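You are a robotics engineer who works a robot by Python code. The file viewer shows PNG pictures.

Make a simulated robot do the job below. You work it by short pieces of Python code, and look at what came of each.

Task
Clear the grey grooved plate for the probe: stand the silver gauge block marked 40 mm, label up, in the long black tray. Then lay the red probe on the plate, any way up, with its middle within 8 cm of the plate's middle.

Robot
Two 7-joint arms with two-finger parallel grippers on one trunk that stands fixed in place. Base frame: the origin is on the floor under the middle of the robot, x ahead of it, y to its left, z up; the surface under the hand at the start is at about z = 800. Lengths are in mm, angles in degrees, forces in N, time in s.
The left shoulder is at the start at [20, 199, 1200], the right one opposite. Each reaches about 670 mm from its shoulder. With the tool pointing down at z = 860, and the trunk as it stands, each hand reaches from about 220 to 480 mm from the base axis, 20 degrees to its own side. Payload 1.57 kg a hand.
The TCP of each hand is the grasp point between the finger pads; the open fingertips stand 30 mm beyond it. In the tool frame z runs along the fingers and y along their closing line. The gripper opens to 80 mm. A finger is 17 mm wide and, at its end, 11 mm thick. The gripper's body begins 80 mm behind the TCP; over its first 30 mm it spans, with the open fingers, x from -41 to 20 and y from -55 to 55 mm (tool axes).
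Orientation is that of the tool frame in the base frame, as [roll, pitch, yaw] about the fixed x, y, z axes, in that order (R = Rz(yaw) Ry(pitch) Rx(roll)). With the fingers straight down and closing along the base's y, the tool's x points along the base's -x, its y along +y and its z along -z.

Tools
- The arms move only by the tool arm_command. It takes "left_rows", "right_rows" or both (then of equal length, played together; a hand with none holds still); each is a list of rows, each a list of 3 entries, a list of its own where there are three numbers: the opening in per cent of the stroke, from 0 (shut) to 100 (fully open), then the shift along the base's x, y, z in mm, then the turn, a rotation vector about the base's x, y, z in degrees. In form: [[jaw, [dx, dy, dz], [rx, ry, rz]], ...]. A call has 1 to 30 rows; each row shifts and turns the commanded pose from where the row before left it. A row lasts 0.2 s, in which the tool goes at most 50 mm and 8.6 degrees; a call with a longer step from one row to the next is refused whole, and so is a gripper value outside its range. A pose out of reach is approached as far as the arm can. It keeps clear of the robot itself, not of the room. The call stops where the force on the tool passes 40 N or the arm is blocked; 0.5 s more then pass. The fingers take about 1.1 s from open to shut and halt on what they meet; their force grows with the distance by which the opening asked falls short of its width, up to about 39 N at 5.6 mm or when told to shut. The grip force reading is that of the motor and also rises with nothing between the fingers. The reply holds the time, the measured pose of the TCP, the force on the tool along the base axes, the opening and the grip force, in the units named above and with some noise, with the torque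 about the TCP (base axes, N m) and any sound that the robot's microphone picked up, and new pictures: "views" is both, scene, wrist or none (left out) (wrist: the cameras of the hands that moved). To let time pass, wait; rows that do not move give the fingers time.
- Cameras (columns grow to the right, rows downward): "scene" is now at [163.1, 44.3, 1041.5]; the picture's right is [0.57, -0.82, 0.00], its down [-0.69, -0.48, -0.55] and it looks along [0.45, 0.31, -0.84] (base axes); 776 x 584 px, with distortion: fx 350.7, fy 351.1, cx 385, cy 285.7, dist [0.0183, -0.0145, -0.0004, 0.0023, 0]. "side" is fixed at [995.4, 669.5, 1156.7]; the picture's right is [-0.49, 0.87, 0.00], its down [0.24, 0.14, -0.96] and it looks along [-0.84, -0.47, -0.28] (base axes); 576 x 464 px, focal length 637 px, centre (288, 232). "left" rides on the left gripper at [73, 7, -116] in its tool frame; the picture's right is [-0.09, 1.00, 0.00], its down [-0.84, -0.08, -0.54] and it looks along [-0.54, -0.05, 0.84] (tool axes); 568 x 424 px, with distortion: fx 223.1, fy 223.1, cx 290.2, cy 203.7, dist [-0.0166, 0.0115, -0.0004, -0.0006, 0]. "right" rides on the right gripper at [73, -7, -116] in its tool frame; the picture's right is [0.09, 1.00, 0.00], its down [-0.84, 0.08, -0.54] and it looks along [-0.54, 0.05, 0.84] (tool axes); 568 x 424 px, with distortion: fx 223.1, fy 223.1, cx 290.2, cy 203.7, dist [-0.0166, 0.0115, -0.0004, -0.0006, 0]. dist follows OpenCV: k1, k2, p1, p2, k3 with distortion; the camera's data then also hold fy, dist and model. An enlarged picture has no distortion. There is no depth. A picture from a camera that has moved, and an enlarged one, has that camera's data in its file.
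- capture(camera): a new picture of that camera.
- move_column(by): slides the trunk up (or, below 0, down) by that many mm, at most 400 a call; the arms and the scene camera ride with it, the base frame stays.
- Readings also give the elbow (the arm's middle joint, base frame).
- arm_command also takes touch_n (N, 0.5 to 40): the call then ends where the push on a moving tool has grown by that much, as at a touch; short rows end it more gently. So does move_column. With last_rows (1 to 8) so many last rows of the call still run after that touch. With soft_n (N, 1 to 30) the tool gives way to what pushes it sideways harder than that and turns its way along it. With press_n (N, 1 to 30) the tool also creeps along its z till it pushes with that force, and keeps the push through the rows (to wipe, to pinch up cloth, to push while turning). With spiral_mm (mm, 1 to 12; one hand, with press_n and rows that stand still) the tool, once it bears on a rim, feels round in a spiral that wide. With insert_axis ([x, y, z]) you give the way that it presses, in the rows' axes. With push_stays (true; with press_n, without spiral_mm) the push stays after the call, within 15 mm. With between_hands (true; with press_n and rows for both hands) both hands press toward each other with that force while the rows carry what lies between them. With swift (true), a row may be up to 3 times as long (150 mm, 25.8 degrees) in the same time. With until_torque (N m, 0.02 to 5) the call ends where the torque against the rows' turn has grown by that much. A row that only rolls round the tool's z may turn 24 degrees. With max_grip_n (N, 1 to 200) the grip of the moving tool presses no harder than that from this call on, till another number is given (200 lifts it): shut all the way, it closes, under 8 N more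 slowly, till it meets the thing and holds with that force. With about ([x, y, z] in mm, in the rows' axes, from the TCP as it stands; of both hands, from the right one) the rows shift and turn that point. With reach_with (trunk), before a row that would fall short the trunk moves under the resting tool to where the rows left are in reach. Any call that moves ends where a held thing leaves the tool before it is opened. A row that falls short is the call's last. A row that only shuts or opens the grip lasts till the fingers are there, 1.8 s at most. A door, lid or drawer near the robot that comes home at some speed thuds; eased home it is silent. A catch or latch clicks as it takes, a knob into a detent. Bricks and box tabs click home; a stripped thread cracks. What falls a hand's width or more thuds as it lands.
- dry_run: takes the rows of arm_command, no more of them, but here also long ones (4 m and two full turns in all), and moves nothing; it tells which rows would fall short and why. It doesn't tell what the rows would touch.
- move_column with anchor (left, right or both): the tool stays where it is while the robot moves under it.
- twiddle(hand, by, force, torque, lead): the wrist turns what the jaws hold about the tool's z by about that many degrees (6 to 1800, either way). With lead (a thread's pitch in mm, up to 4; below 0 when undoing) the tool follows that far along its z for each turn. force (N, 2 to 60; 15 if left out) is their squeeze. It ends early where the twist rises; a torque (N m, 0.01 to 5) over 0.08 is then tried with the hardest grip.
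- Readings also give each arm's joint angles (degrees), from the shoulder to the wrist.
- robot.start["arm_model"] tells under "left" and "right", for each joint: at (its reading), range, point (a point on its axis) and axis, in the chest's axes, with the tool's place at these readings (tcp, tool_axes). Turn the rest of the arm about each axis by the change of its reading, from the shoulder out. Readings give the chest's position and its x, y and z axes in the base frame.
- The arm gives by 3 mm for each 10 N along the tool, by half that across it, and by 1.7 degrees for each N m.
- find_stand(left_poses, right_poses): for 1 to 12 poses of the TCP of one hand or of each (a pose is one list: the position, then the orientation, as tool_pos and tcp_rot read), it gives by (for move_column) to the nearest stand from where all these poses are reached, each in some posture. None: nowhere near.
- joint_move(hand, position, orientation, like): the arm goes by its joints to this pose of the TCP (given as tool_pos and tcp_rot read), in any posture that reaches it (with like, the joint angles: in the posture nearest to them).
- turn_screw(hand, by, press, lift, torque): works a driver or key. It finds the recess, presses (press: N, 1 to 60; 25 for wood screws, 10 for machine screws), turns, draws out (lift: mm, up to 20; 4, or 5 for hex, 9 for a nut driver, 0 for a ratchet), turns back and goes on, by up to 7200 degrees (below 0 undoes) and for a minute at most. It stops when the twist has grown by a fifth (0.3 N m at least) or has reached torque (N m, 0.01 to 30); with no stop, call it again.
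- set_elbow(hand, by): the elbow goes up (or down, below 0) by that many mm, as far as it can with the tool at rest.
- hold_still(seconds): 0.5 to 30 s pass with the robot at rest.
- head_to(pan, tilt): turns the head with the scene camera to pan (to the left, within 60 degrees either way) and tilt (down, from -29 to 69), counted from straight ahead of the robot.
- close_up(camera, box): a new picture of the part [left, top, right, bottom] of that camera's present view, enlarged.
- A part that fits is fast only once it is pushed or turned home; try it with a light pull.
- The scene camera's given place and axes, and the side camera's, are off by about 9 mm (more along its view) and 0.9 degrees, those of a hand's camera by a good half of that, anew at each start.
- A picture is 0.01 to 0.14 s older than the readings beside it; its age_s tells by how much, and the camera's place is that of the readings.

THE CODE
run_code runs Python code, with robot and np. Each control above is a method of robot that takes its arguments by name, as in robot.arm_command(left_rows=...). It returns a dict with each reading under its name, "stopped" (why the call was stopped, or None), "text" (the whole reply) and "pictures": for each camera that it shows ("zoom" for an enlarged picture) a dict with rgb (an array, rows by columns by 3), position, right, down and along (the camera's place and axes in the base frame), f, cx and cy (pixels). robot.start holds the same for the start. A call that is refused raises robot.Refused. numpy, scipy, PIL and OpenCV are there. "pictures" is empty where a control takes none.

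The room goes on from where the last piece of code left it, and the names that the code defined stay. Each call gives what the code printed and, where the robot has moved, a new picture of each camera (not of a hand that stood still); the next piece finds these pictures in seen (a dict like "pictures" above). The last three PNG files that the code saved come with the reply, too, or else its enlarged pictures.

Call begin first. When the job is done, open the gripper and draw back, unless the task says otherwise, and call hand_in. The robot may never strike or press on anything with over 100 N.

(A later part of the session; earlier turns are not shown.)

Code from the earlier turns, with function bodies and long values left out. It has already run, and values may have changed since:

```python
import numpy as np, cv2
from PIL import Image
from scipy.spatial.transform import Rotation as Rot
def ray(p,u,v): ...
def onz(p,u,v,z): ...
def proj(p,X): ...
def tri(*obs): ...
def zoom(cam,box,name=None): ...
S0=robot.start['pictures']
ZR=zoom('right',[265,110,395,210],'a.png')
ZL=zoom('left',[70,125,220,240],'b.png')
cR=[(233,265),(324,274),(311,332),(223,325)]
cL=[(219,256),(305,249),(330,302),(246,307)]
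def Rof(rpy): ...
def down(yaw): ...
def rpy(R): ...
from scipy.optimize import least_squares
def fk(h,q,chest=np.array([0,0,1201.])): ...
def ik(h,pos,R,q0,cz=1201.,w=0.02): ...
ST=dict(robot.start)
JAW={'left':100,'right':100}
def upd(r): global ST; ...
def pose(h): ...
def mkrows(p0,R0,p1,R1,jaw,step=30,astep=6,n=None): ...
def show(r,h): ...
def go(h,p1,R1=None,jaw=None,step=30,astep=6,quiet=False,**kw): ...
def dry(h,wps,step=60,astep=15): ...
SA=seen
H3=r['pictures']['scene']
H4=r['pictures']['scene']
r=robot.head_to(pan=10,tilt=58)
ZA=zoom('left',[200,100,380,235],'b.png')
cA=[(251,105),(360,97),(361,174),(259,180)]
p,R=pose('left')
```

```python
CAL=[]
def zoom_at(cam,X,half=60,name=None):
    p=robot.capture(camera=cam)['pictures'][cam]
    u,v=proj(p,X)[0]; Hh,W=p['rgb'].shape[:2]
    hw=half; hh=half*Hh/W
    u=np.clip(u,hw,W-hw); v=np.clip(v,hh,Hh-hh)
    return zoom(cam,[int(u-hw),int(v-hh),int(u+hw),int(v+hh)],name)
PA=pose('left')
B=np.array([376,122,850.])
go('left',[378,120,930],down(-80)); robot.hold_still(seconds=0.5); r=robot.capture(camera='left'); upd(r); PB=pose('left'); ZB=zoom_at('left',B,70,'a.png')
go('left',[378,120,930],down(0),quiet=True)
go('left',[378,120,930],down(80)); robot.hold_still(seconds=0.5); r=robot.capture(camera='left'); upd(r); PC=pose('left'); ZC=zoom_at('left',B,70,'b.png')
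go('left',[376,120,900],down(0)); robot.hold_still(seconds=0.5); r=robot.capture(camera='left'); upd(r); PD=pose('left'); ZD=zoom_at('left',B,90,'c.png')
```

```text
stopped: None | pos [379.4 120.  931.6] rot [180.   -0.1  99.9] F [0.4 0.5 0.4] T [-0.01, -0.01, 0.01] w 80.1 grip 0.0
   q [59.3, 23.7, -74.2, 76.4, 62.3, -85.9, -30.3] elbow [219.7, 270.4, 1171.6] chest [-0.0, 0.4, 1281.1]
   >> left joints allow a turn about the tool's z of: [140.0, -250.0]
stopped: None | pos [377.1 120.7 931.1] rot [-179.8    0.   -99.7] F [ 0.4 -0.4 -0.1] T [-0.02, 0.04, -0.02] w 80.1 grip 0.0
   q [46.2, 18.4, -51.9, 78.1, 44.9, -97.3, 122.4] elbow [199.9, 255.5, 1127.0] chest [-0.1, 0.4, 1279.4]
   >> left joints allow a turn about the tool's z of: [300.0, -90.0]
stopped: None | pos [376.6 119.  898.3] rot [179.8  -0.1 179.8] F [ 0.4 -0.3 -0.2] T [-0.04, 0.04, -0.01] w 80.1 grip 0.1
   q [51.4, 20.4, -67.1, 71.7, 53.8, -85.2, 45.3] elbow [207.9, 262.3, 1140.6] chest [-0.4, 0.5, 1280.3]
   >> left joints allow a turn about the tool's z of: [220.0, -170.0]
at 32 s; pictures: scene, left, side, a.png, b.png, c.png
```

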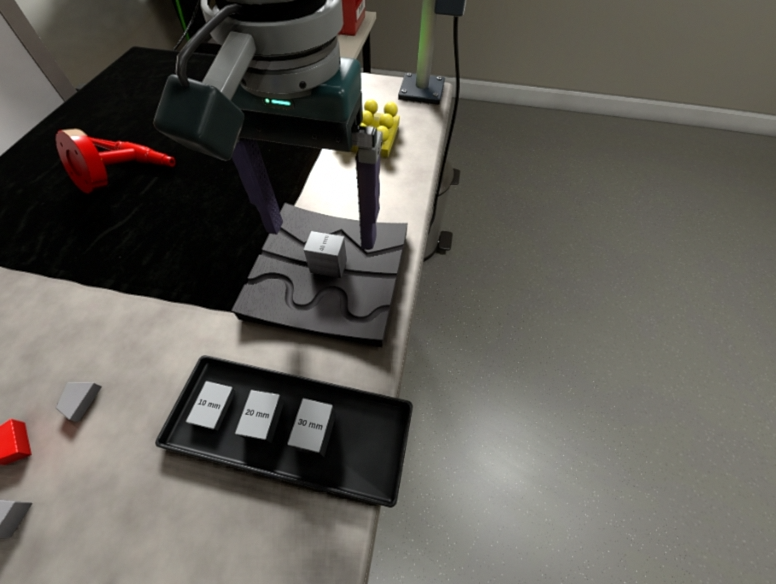

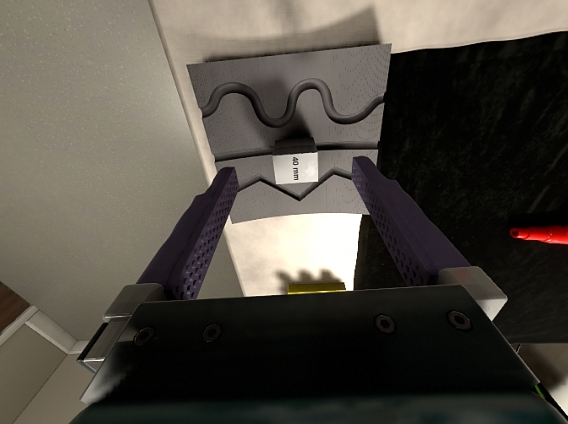

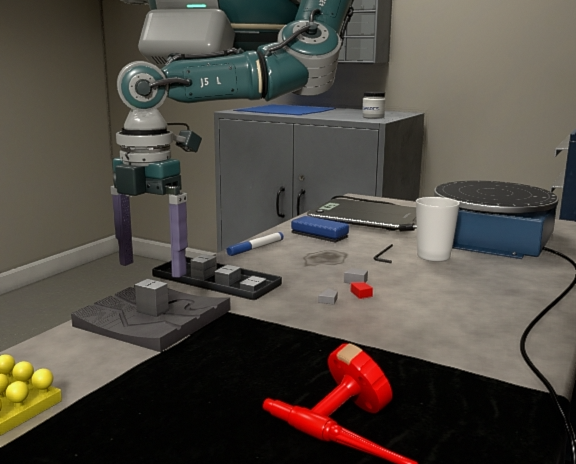

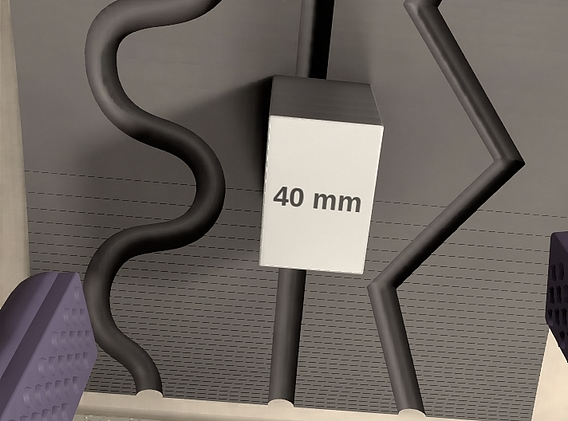

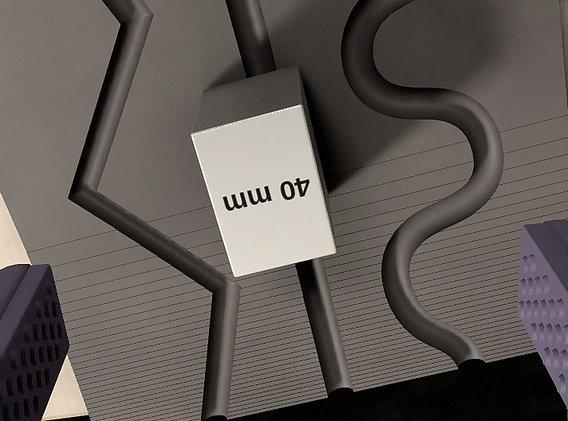

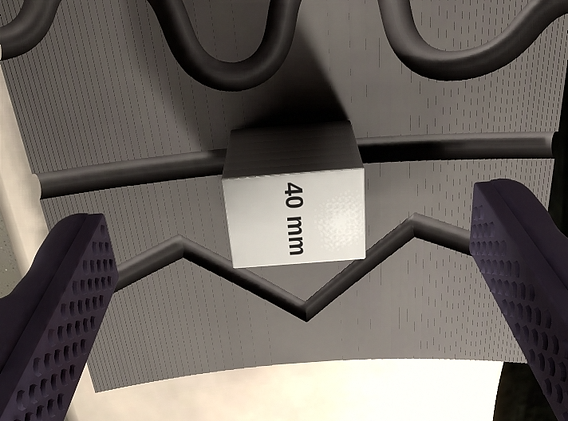

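```python
cB=[(260,265),(270,115),(383,125),(363,273)]
cC=[(301,104),(335,254),(234,276),(191,134)]
cDd=[(222,179),(364,168),(365,259),(234,267)]
def corr(p,x):
    q=dict(p); M=np.stack([p['right'],p['down'],p['along']],1)
    q['position']=p['position']+M@x[:3]
    M2=M@Rot.from_rotvec(np.radians(x[3:6])).as_matrix()
    q['right'],q['down'],q['along']=M2.T
    return q
LD=seen['left']
obs=[]
for P_,c in [(ZL,cL),(ZA,cA),(ZB,cB),(ZC,cC),(ZD,cDd)]:
    for i in range(4): obs.append((P_,i,c[i],1.0))
# plate corners 4:(-x,-y) 5:(-x,+y) 6:(+x,-y)
obs+=[(ZL,4,(48,81),.7),(ZL,5,(424,48),.7),(ZL,6,(228,383),.7),(ZA,6,(141,299),.7),(ZD,6,(95,392),.7),(LD,4,(187,65),1.5),(LD,5,(391,43),1.5)]
X0=np.array([[364,104,848],[364,139,848],[389,139,848],[389,104,848],[300,41,815],[303,190,815],[453,37,815]],float)
def res(x):
    X=x[6:].reshape(-1,3); o=[]
    for P_,i,uv,w in obs: o+=list(w*(proj(corr(P_,x[:6]),X[i])[0]-uv))
    return np.r_[o,x[:3]/3*1.5,x[3:6]/0.5*1.5]
s=least_squares(res,np.r_[np.zeros(6),X0.ravel()])
XL=s.x[:6]; print(np.round(XL,2).tolist()); print(s.x[6:].reshape(-1,3)); print(np.round(s.fun,1))
BC=s.x[6:].reshape(-1,3)[:4]; print(BC.mean(0))
p,R=PD
for y in (-40,40):
    for x in (-8.5,8.5):
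        X=p+R.apply([x,y,30]); print(y,x,proj(corr(ZD,XL),X))
```

```text
[-3.78, 2.42, 0.61, -1.15, 0.55, 0.31]
[[369.6 104.4 855.5]
 [369.9 139.  856.3]
 [394.4 138.5 856.4]
 [393.9 104.2 856. ]
 [306.7  48.1 821.1]
 [307.2 196.5 823.2]
 [453.9  47.6 826.5]]
[-0.4 -0.4 -0.8  0.9 -0.4 -0.3  1.2  0.1 -1.8  2.6 -1.8  1.8 -1.8 -1.4
 -1.9  0.2  0.9 -2.8  1.7 -2.2  2.8 -0.4  0.7 -1.4  1.6  1.6  2.8  0.1
  1.7  2.   1.5  1.6 -3.2 -0.5 -1.4 -0.5 -1.9 -0.6 -3.2  0.6  0.4  0.5
  0.1  0.2  0.  -0.3  0.4  0.1 -0.3  0.1 -0.3 -0.4 -0.1 -0.2 -1.9  1.2
  0.3 -3.4  1.7  0.9]
[382.  121.5 856. ]
-40 -8.5 [[119.8 268.4]]
-40 8.5 [[103.6 202.8]]
40 -8.5 [[455.4 240.5]]
40 8.5 [[459.5 171.7]]
at 32 s; pictures: none, as the robot has not moved
```

```python
go('left',[381,122,900],down(0),jaw=80)
go('left',[381,122,863],down(0),step=10,touch_n=4)
zoom('side',[100,230,220,340],'a.png')
zoom('scene',[260,190,400,300],'b.png')
```

```text
stopped: None | pos [380.3 121.5 901. ] rot [ 180.    -0.1 -180. ] F [0.6 0.7 0.2] T [-0.04, 0.0, -0.01] w 64.2 grip 0.1
   q [52.0, 20.1, -66.7, 70.4, 54.2, -85.3, 44.3] elbow [209.4, 254.8, 1144.4] chest [-0.4, 0.5, 1280.2]
   >> left joints allow a turn about the tool's z of: [220.0, -170.0]
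stopped: None | pos [380.7 121.6 862.7] rot [179.9   0.3 179.9] F [0.8 0.3 0.6] T [0.02, 0.02, -0.01] w 64.2 grip 0.0
   q [49.3, 16.4, -67.9, 60.6, 51.8, -77.9, 40.4] elbow [205.9, 243.9, 1134.5] chest [-0.4, 0.5, 1280.2]
   >> left joints allow a turn about the tool's z of: [220.0, -170.0]
at 35 s; pictures: scene, left, side, a.png, b.png
```

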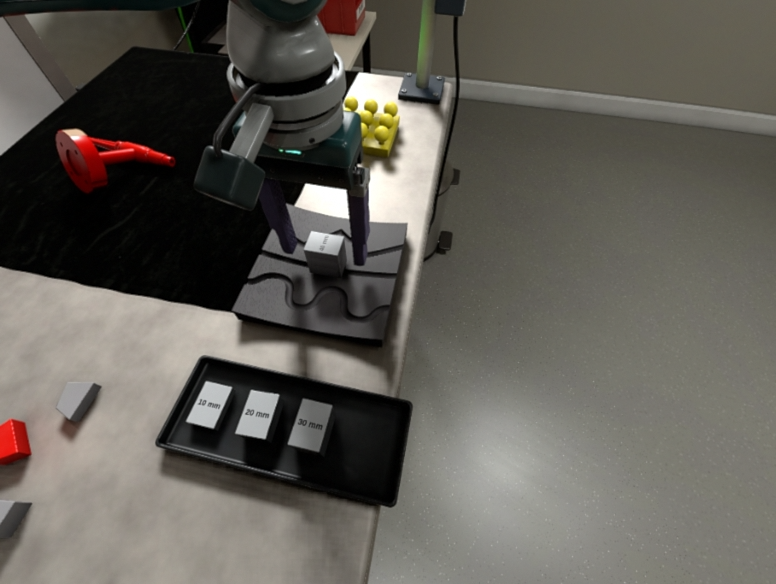

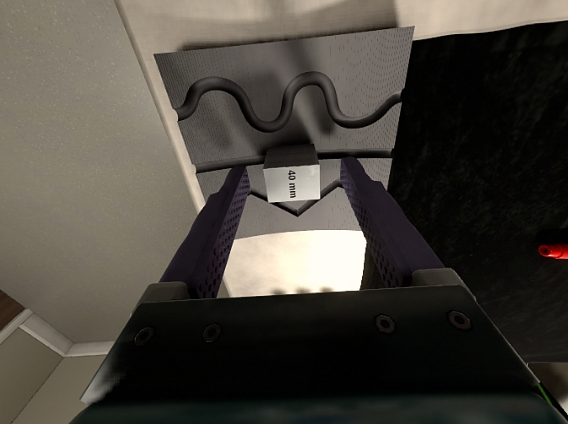

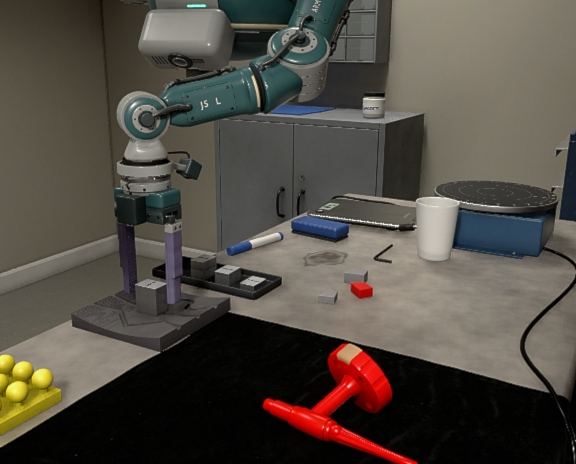

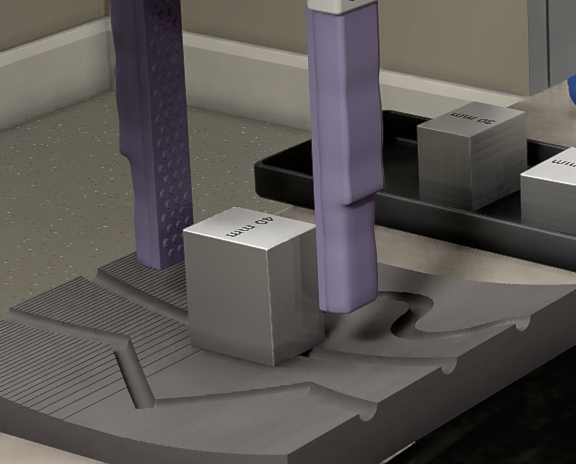

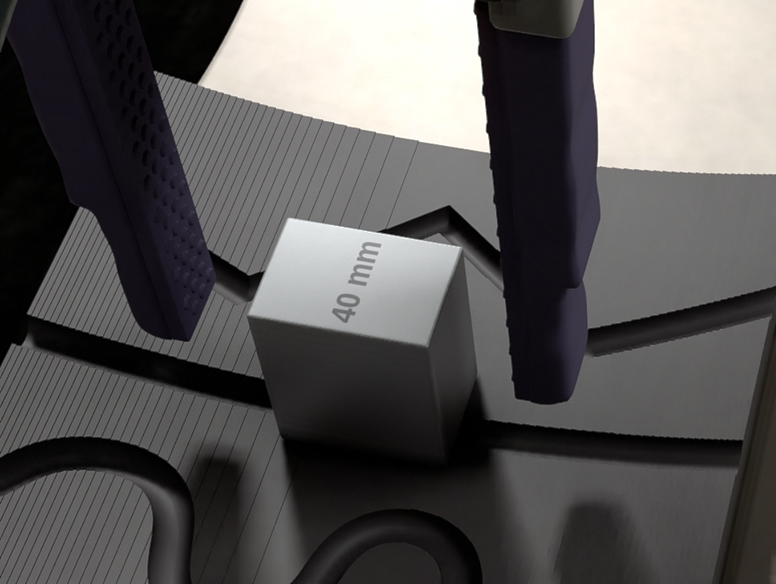

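```python
def grip(h,jaw,n=3,**kw):
    JAW[h]=jaw
    r=robot.arm_command(**{h+'_rows':[[float(jaw),[0,0,0],[0,0,0]]]*n},**kw); upd(r); show(r,h); return r
grip('left',0,4,max_grip_n=30)
PG=pose('left')
if 28<ST['left_width']<38:
    go('left',[381,122,915],down(0),step=12)
    r=robot.hold_still(seconds=0.6); upd(r); show(r,'left')
zoom('side',[100,200,220,320],'a.png')
```

```text
stopped: None | pos [380.7 121.6 862.7] rot [179.8   0.3 179.9] F [-0.2  0.2  0. ] T [0.02, -0.02, 0.01] w 34.1 grip 26.8
   q [49.3, 16.4, -67.9, 60.6, 51.7, -77.9, 40.5] elbow [205.9, 243.9, 1134.5] chest [-0.4, 0.5, 1280.2]
   >> left joints allow a turn about the tool's z of: [220.0, -170.0]
stopped: None | pos [381.8 123.4 915.5] rot [-179.6    0.1  179.9] F [-0.6  0.  -0.5] T [0.01, 0.0, -0.02] w 34.1 grip 26.8
   q [52.4, 21.4, -64.8, 73.4, 54.6, -87.8, 44.6] elbow [209.3, 262.3, 1148.6] chest [-0.4, 0.5, 1280.2]
   >> left joints allow a turn about the tool's z of: [220.0, -170.0]
stopped: None | pos [381.7 123.4 915.1] rot [-179.6    0.   179.9] F [ 0.4 -0.7 -0.6] T [0.02, -0.01, 0.01] w 34.1 grip 26.5
   q [52.4, 21.4, -64.9, 73.3, 54.6, -87.8, 44.6] elbow [209.3, 262.3, 1148.6] chest [-0.4, 0.5, 1280.2]
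at 39 s; pictures: scene, left, side, a.png
```

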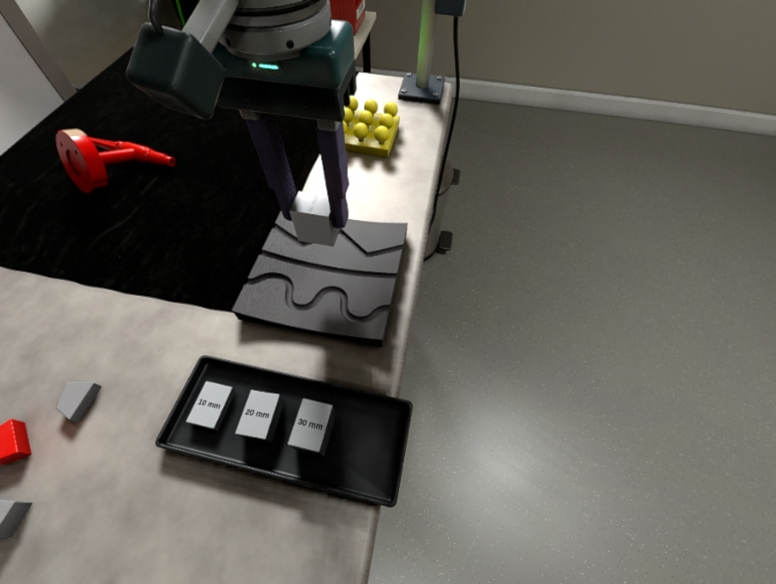

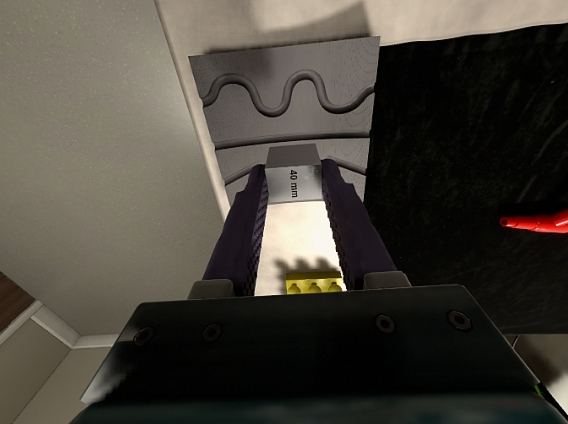

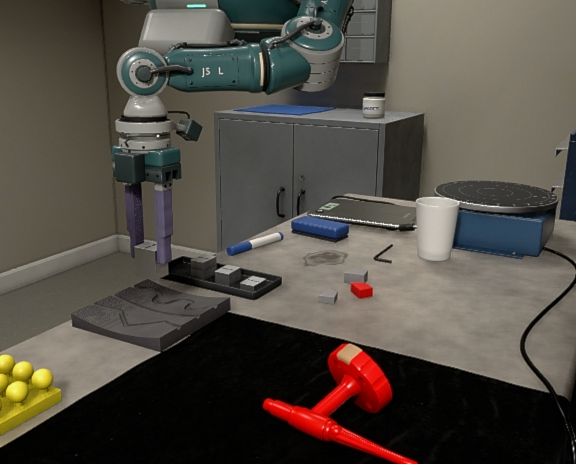

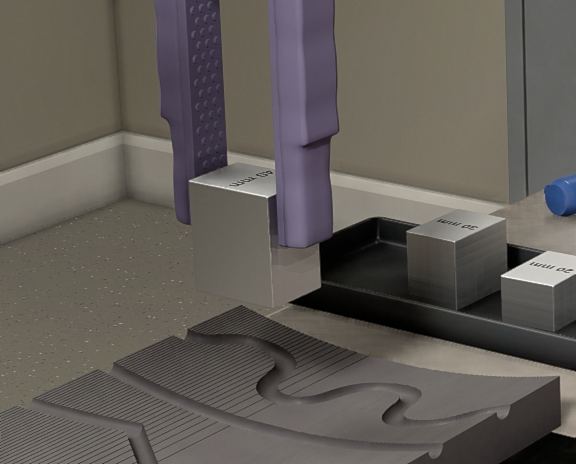

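```python
r=dry('left',[([300,90,915],down(-45)),([225,50,905],down(-90)),([225,50,850],down(-90))])
if 'every row' in r['text']:
    go('left',[300,90,915],down(-45),step=20,astep=5)
    go('left',[225,50,905],down(-90),step=20,astep=5)
    r=robot.hold_still(seconds=0.5); upd(r)
    ZT=zoom('left',[170,20,410,200],'a.png')
    zoom('side',[130,190,290,310],'b.png')
```

```text
7 rows: every row is in reach
stopped: None | pos [300.3  90.  916.5] rot [-180.    -0.1  135.1] F [-0.6 -0.1 -1.4] T [-0.02, -0.02, -0.01] w 34.1 grip 26.6
   q [50.4, 27.2, -76.0, 99.4, 54.9, -90.0, 22.9] elbow [195.7, 285.6, 1142.2] chest [0.1, -0.1, 1279.4]
   >> left joints allow a turn about the tool's z of: [210.0, -200.0]
stopped: None | pos [225.   48.  903.8] rot [179.8  -0.3  90.2] F [ 0.3  0.3 -1.4] T [-0.04, 0.0, 0.0] w 34.1 grip 26.9
   q [50.3, 23.0, -89.2, 111.3, 50.5, -89.6, -1.6] elbow [197.8, 268.2, 1130.6] chest [0.1, -0.1, 1279.4]
   >> left joints allow a turn about the tool's z of: [190.0, -230.0]
at 44 s; pictures: scene, left, side, a.png, b.png
```

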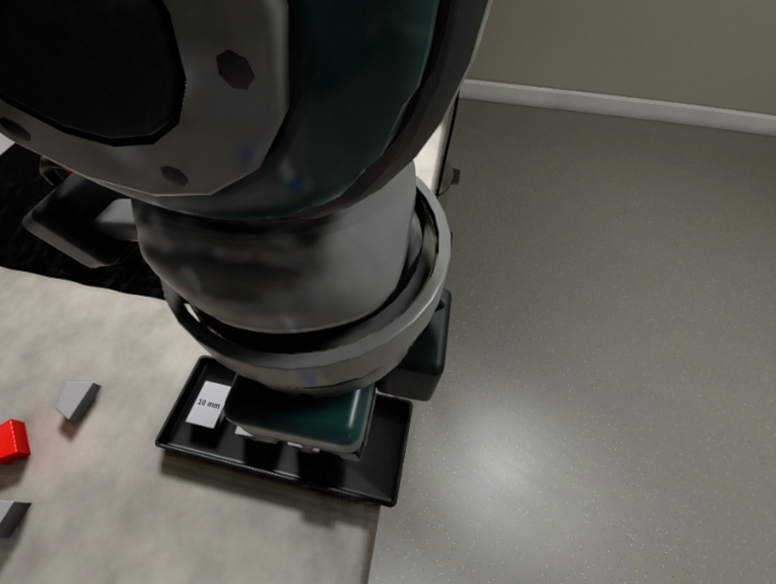

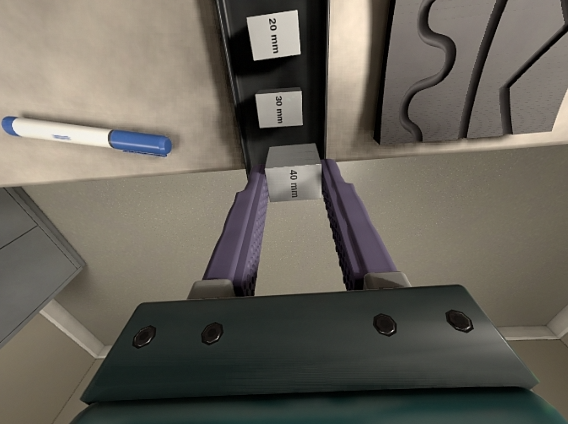

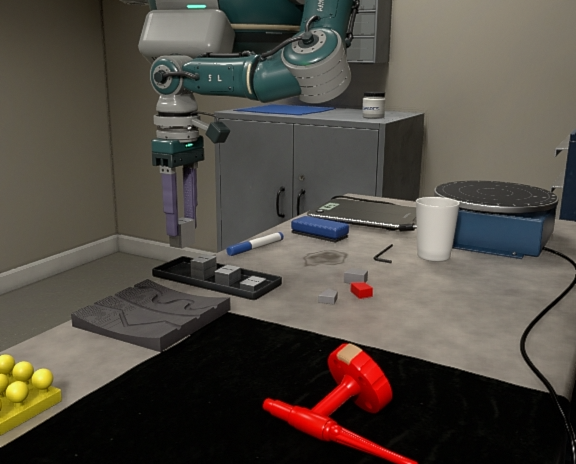

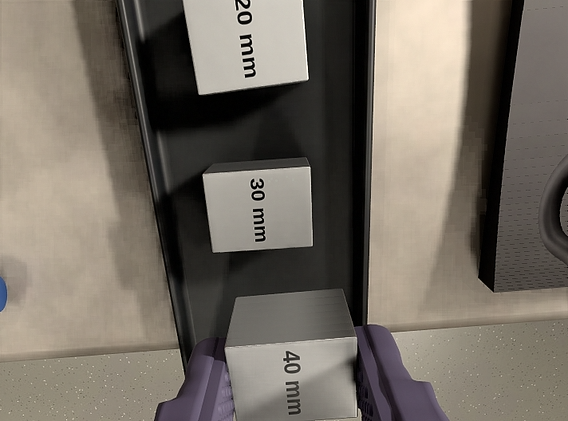

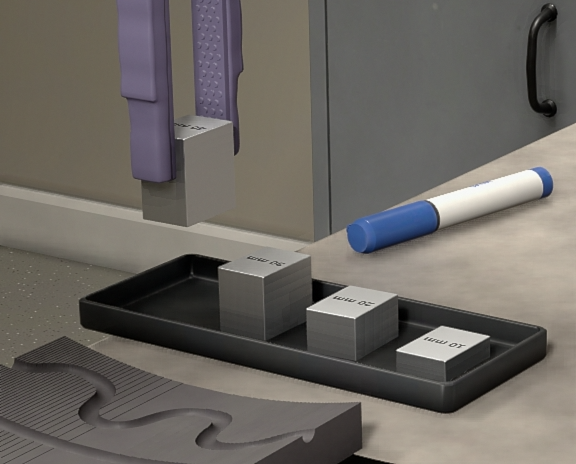

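```python
Zc=corr(ZT,XL)
for z in (832,836):
    print('30 top',z,[onz(Zc,*uv,z) for uv in [(203,173),(310,166),(313,246),(213,252)]])
for z in (822,826):
    print('20 top',z,[onz(Zc,*uv,z) for uv in [(198,94),(309,81)]])
print('rim -x',onz(Zc,121,5,817),onz(Zc,183,340,817))
print('rim +x',onz(Zc,372,5,817),onz(Zc,366,310,817))
print('table edge',onz(Zc,60,358,800),onz(Zc,500,322,800))
print('held',[onz(Zc,*uv,903.8-8) for uv in [(226,346),(357,336)]],[onz(Zc,*uv,903.8-48) for uv in [(236,297),(343,289)]])
print([onz(H4,*uv,817) for uv in [(203,356),(412,402),(396,505),(156,443)]],[onz(H4,*uv,834) for uv in [(305,399),(333,405),(320,452),(288,445)]])
```

```text
30 top 832 [array([201.7,  97. , 832. ]), array([236.8,  96.1, 832. ]), array([236.4,  70.6, 832. ]), array([200.9,  71.6, 832. ])]
30 top 836 [array([202.2,  97.5, 836. ]), array([236.6,  96.6, 836. ]), array([236.3,  71.6, 836. ]), array([201.4,  72.6, 836. ])]
20 top 822 [array([202.6, 118.7, 822. ]), array([238.3, 119.1, 822. ])]
20 top 826 [array([203.1, 118.7, 826. ]), array([238.1, 119.1, 826. ])]
rim -x [182.6 143.1 817. ] [180.3  32.8 817. ]
rim +x [258.9 136.8 817. ] [257.4  39.2 817. ]
table edge [117.7  21.8 800. ] [320.4  21.4 800. ]
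held [array([209.5,  63.8, 895.8]), array([243.7,  63.5, 895.8])] [array([209.4,  62.8, 855.8]), array([244.3,  62.4, 855.8])]
[array([259. , 195.6, 817. ]), array([251.5,   3.6, 817. ]), array([176.6,   5.5, 817. ]), array([184.5, 200.4, 817. ])] [array([234.6,  88.8, 834. ]), array([234. ,  65.6, 834. ]), array([199.4,  66.6, 834. ]), array([199.9,  91.6, 834. ])]
at 44 s; pictures: none, as the robot has not moved
```

```python
go('left',[217.5,44,885],down(-90),step=10)
go('left',[217.5,44,866],down(-90),step=8,touch_n=4)
zoom('side',[140,220,270,320],'a.png')
zoom('left',[200,50,390,220],'b.png')
```

```text
stopped: None | pos [217.9  46.1 885.8] rot [179.8   0.4  89.9] F [-0.5  0.1 -0.5] T [-0.01, 0.0, 0.02] w 34.1 grip 27.2
   q [47.9, 22.5, -91.0, 109.3, 47.4, -86.8, -1.9] elbow [192.8, 266.6, 1124.6] chest [0.1, -0.1, 1279.4]
   >> left joints allow a turn about the tool's z of: [200.0, -230.0]
stopped: None | pos [217.6  43.9 867.6] rot [-179.5    0.    89.8] F [-1.   0.7 -1.4] T [0.0, 0.01, -0.02] w 34.1 grip 26.6
   q [46.3, 20.8, -92.1, 104.3, 46.3, -84.1, -3.6] elbow [187.9, 262.3, 1117.8] chest [0.1, -0.1, 1279.4]
   >> left joints allow a turn about the tool's z of: [200.0, -230.0]
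at 47 s; pictures: scene, left, side, a.png, b.png
```

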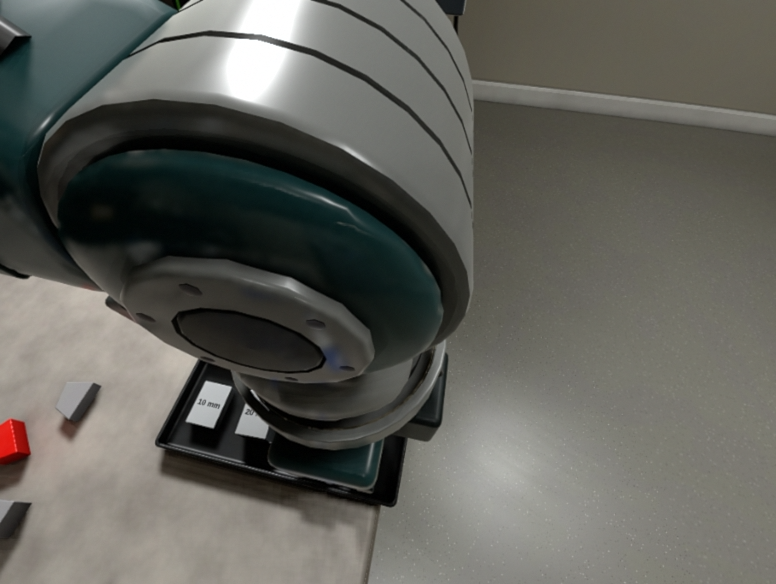

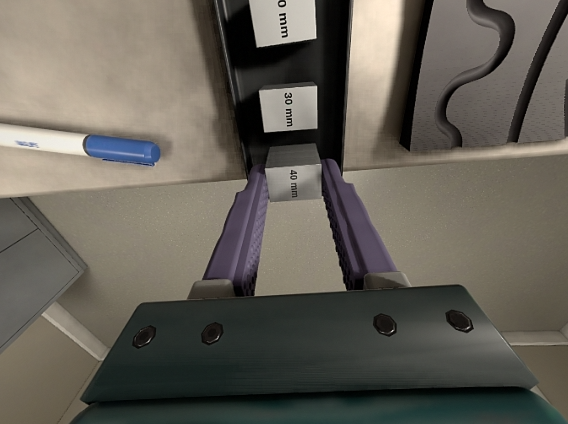

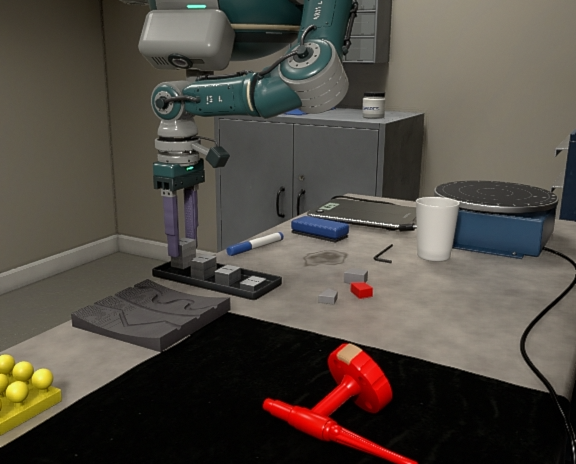

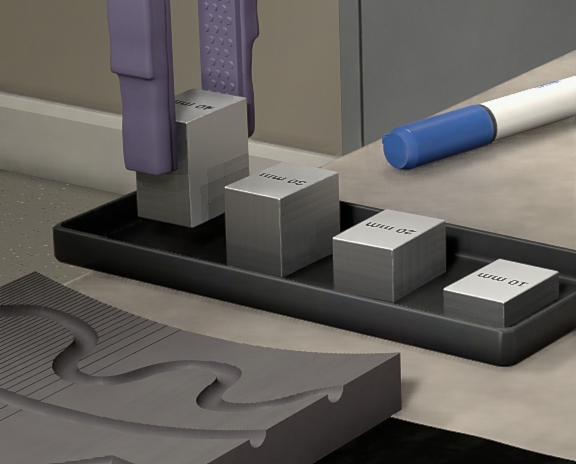

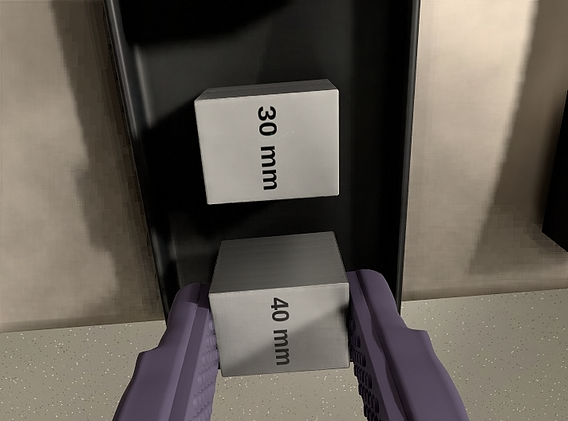

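```python
r=go('left',[217.6,44,843],down(-90),step=2,touch_n=3)
r=robot.hold_still(seconds=0.6); upd(r); show(r,'left')
zoom('side',[140,220,270,320],'a.png')
```

```text
stopped: stopped in row 8 (left hand): the force on the tool changed by as much as was asked; the commanded pose now lies on the row's line, as far along as the tool got | pos [217.8  43.3 856.2] rot [180.   -0.2  90. ] F [ 1.1  0.7 -0.4] T [-0.01, 0.01, 0.02] w 34.1 grip 26.5
   q [45.1, 20.2, -92.9, 102.0, 44.5, -82.4, -3.9] elbow [187.3, 257.3, 1114.1] chest [0.1, -0.1, 1279.4]
   >> left joints allow a turn about the tool's z of: [200.0, -230.0]
   >> stopped in row 8 (left hand): the force on the tool changed by as much as was asked; the commanded pose now lies on the row's line, as far along as the tool got
stopped: None | pos [217.3  44.6 856.6] rot [179.9  -0.1  90. ] F [-0.2 -0.8  0.5] T [-0.01, 0.04, 0.01] w 34.1 grip 26.6
   q [45.1, 20.4, -93.0, 102.3, 44.4, -82.4, -3.8] elbow [183.8, 258.3, 1113.5] chest [0.1, -0.1, 1279.4]
at 49 s; pictures: scene, left, side, a.png
```

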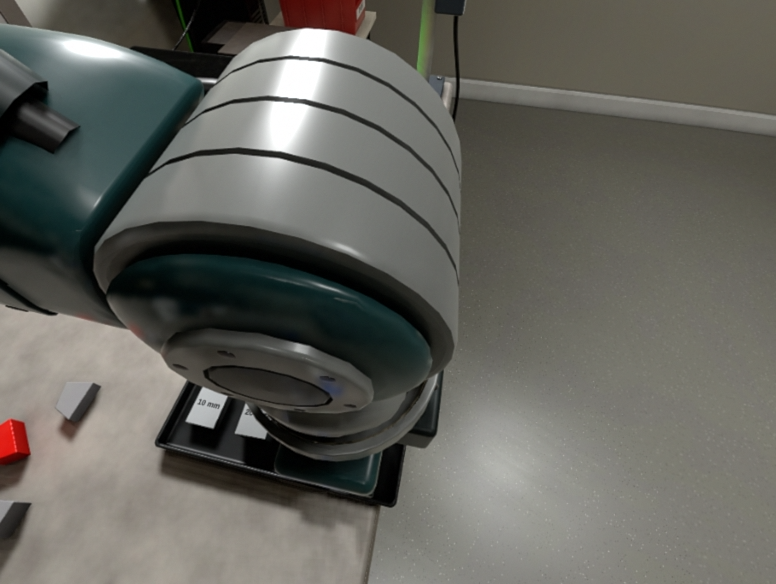

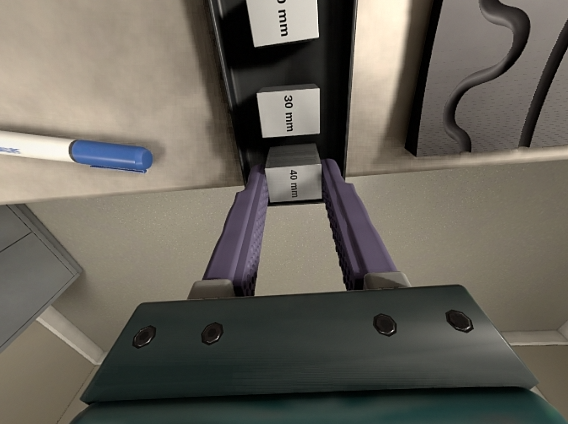

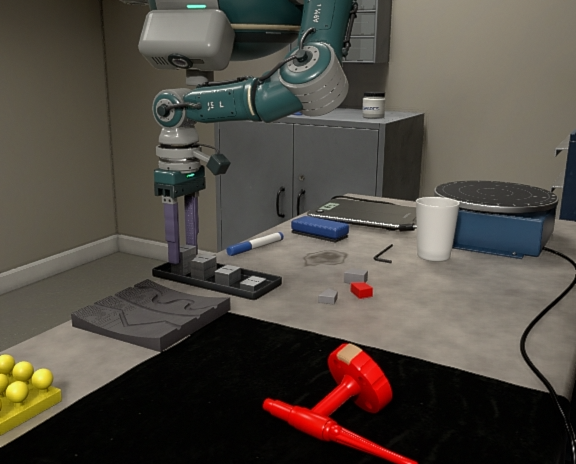

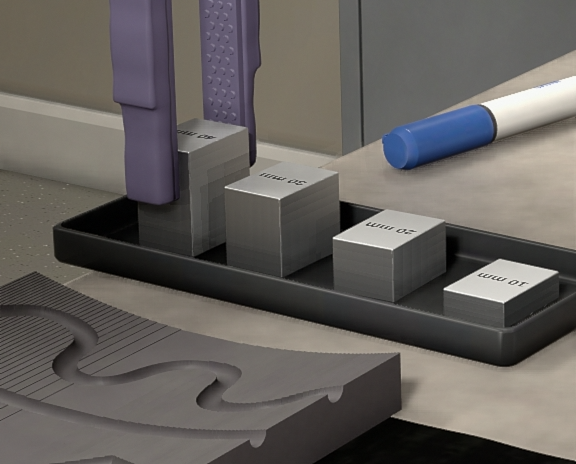

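```python
grip('left',58,4)
go('left',[217.6,44,900],down(-90),step=12)
go('left',[300,130,950],down(-45),step=25)
go('left',[330,300,980],down(0),jaw=100,step=30)
zoom('scene',[140,330,430,520],'a.png')
zoom('side',[140,220,290,320],'b.png')
```

```text
stopped: None | pos [217.2  44.6 856.6] rot [179.9  -0.1  90. ] F [-0.3  0.9 -0.3] T [0.01, -0.03, 0.02] w 46.4 grip 0.1
   q [45.1, 20.4, -92.9, 102.2, 44.5, -82.4, -3.8] elbow [183.8, 258.3, 1113.5] chest [0.1, -0.1, 1279.4]
   >> left joints allow a turn about the tool's z of: [200.0, -230.0]
stopped: None | pos [217.7  43.4 899.9] rot [179.9  -0.1  90. ] F [ 0.2 -0.1 -0.4] T [0.01, 0.01, -0.02] w 46.4 grip 0.0
   q [48.9, 21.9, -89.6, 111.3, 48.9, -90.0, -0.8] elbow [193.5, 263.7, 1127.9] chest [0.1, -0.1, 1279.4]
   >> left joints allow a turn about the tool's z of: [200.0, -230.0]
stopped: None | pos [300.  129.5 947.5] rot [-179.6    0.2  135.2] F [-0.8 -0.1  0.3] T [0.01, 0.02, -0.03] w 46.4 grip 0.0
   q [51.3, 36.7, -70.8, 108.1, 59.8, -93.3, 20.3] elbow [187.9, 319.6, 1154.2] chest [0.1, -0.1, 1279.4]
   >> left joints allow a turn about the tool's z of: [200.0, -170.0]
stopped: None | pos [331.9 299.  981.9] rot [179.8   0.  179.7] F [ 0.1 -0.4 -0.1] T [0.01, 0.02, -0.02] w 80.1 grip 0.1
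   q [48.6, 60.5, -55.7, 98.9, 70.5, -90.1, 32.2] elbow [130.3, 392.8, 1199.3] chest [0.1, -0.1, 1279.4]
   >> left joints allow a turn about the tool's z of: [200.0, -140.0]
at 56 s; pictures: scene, left, side, a.png, b.png
```

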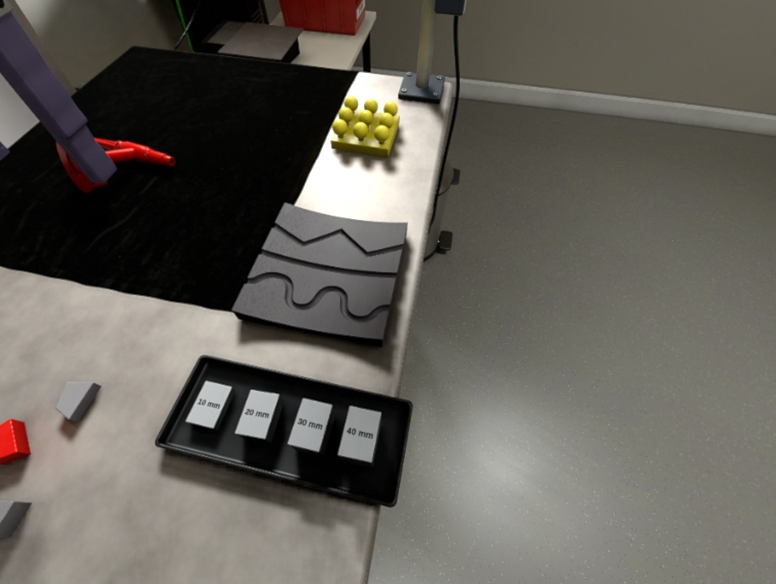

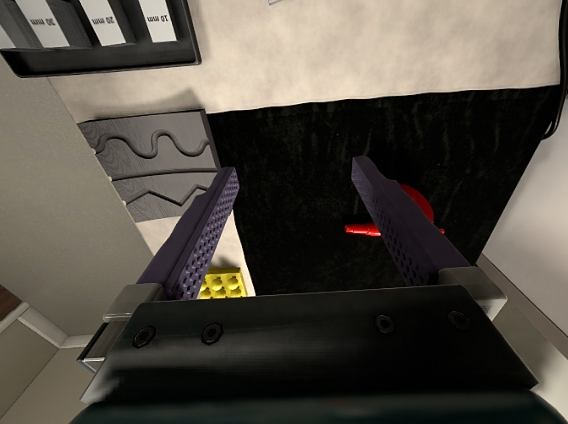

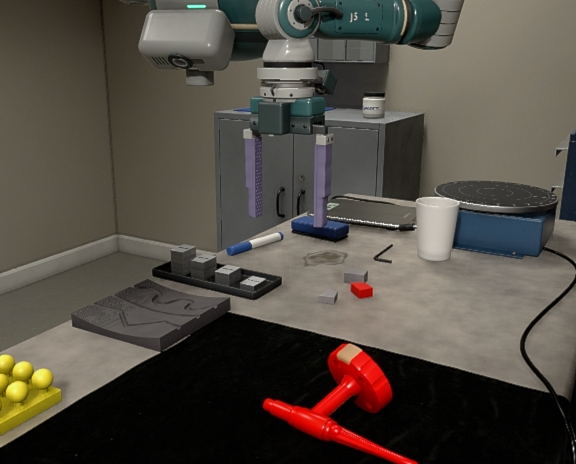

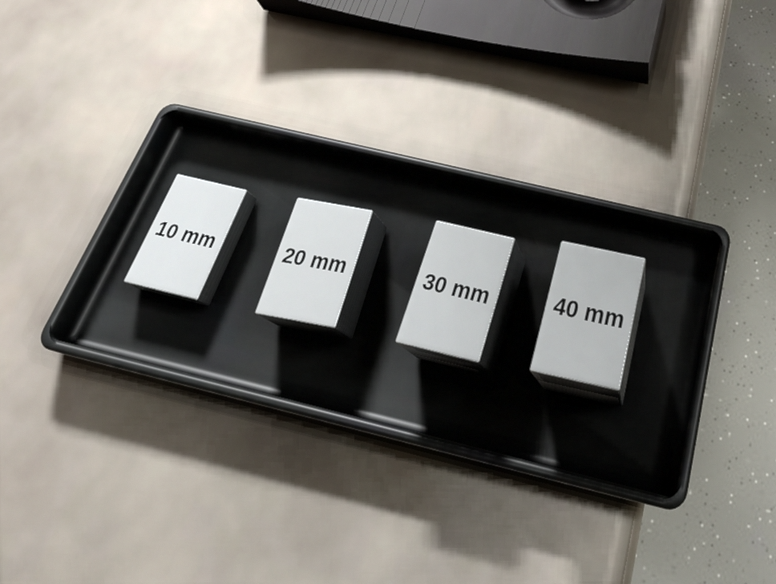

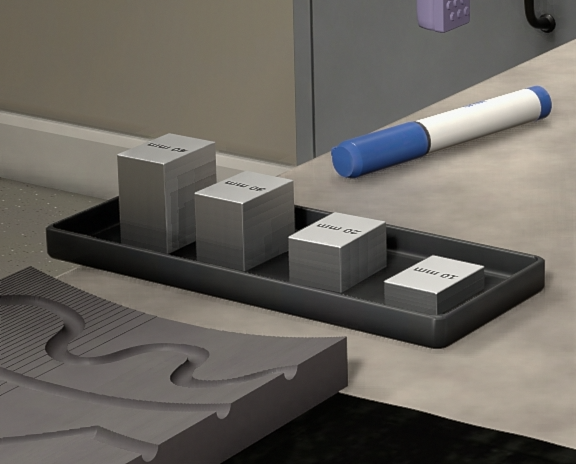

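```python
def tilt(yaw,az,th):
    ax=np.array([np.sin(np.radians(az)),-np.cos(np.radians(az)),0.])
    return Rot.from_rotvec(ax*np.radians(th))*down(yaw)
print(tilt(0,0,20).apply([0,0,1]))
PP=np.array([505,445,825.])
r=dry('left',[([440,430,950],tilt(10,25,10))])
if 'every row' in r['text']:
    go('left',[440,430,950],tilt(10,25,10))
    r=robot.hold_still(seconds=0.5); upd(r)
    V1=zoom_at('left',PP,120,'a.png')
r=robot.head_to(pan=50,tilt=35); upd(r)
V2=zoom_at('scene',PP,80,'b.png')
```

```text
[ 0.3  0.  -0.9]
3 rows: every row is in reach
stopped: None | pos [437.5 430.8 947.3] rot [ 177.6    9.5 -170. ] F [ 0.5  0.6 -0.4] T [0.01, -0.02, 0.0] w 80.1 grip 0.0
   q [64.0, 39.1, -56.2, 26.4, 64.9, -69.7, -5.9] elbow [205.3, 333.4, 1205.7] chest [0.1, -0.1, 1279.4]
   >> left joints allow a turn about the tool's z of: [160.0, -190.0]
at 60 s; pictures: scene, left, side, a.png, b.png
```

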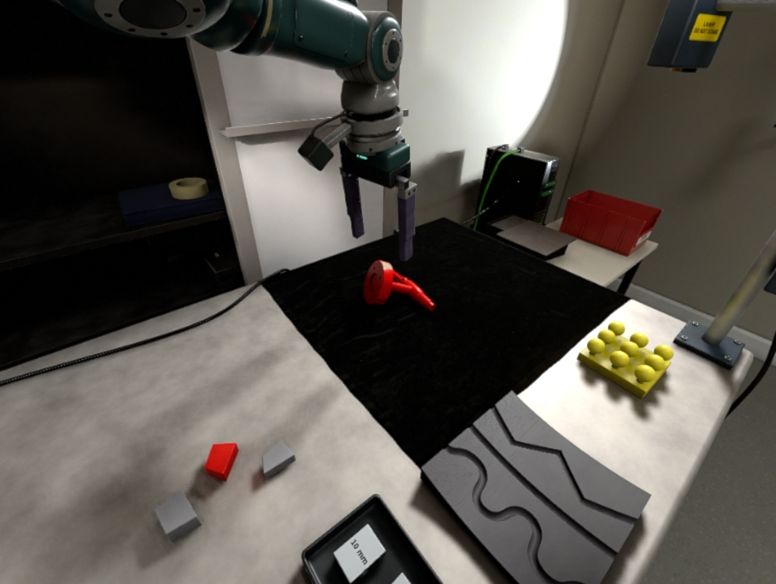

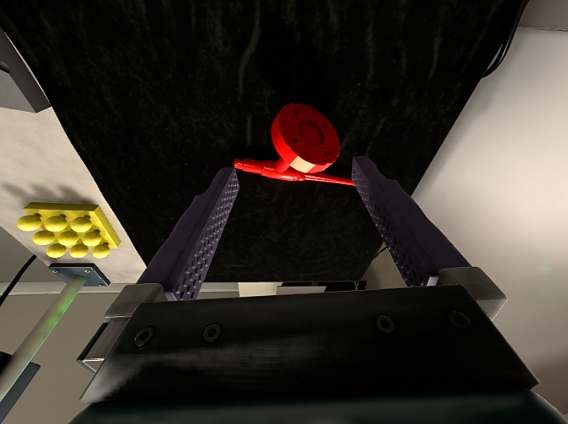

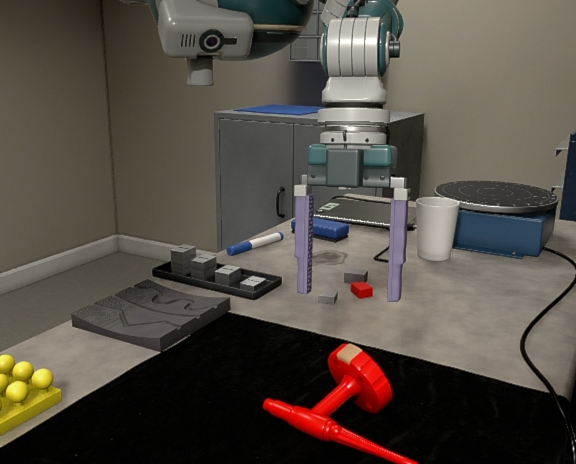

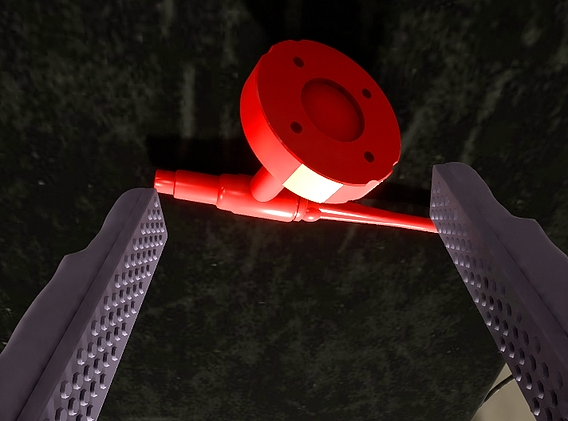

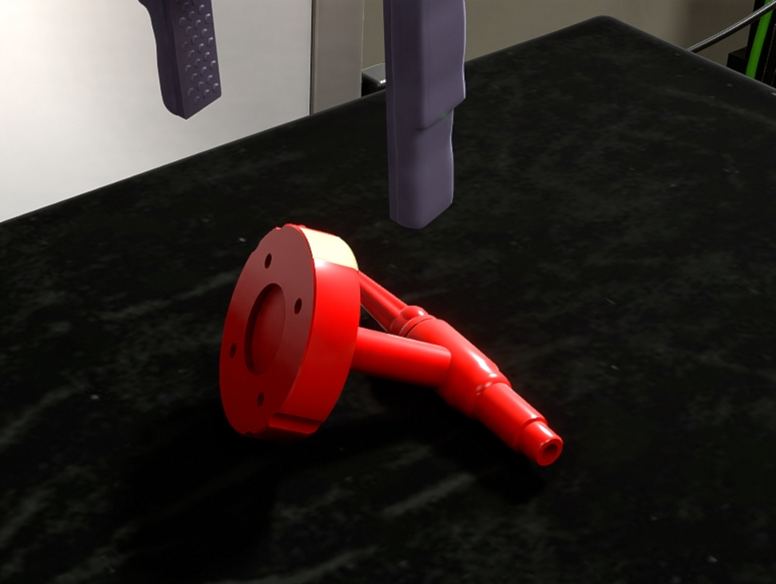

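```python
go('left',[420,410,1030],tilt(10,25,15))
r=robot.move_column(by=-90); upd(r); show(r,'left')
r=dry('left',[([480,440,940],tilt(-70,25,18))])
if 'every row' in r['text']:
    go('left',[480,440,940],tilt(-70,25,18))
    r=robot.hold_still(seconds=0.5); upd(r)
    V3=zoom_at('left',PP,130,'a.png')
r=dry('left',[([480,440,940],tilt(10,25,18)),([480,440,940],tilt(110,25,18))])
if 'every row' in r['text']:
    go('left',[480,440,940],tilt(10,25,18),quiet=True)
    go('left',[480,440,940],tilt(110,25,18))
    r=robot.hold_still(seconds=0.5); upd(r)
    V4=zoom_at('left',PP,130,'b.png')
```

```text
stopped: None | pos [ 421.8  409.  1031.7] rot [ 175.8   14.8 -170.5] F [ 1.  -0.2  1.1] T [0.01, 0.01, -0.02] w 80.1 grip 0.0
   q [59.7, 59.2, -53.0, 73.5, 64.0, -82.7, 18.8] elbow [148.9, 391.4, 1223.3] chest [0.1, -0.1, 1279.4]
   >> left joints allow a turn about the tool's z of: [190.0, -160.0]
stopped: None | pos [421.  410.7 942.5] rot [ 175.9   14.6 -170.5] F [0.1 0.2 0.2] T [-0.04, 0.0, 0.0] w 80.1 grip 0.1
   q [61.0, 59.6, -55.2, 73.0, 65.3, -81.8, 18.7] elbow [149.7, 392.9, 1135.9] chest [0.1, -1.1, 1190.9]
6 rows: every row is in reach
stopped: None | pos [480.9 439.4 939.2] rot [162.1  -1.5 110.3] F [0.9 0.3 0.2] T [0.01, 0.04, -0.03] w 80.1 grip 0.0
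   q [74.8, 40.7, -60.8, 30.4, 64.0, -72.1, -82.6] elbow [214.6, 337.4, 1150.5] chest [0.1, -1.1, 1190.9]
   >> left joints allow a turn about the tool's z of: [90.0, -260.0]
13 rows: every row is in reach
stopped: None | pos [479.3 438.5 939.4] rot [-161.8    1.3  -69.6] F [1.  0.8 0. ] T [0.02, -0.01, 0.02] w 80.1 grip 0.1
   q [69.8, 39.1, -44.1, 31.7, 51.0, -74.7, 95.9] elbow [211.8, 337.2, 1144.9] chest [0.5, 0.3, 1193.7]
   >> left joints allow a turn about the tool's z of: [270.0, -80.0]
at 74 s; pictures: scene, right, left, side, a.png, b.png
```

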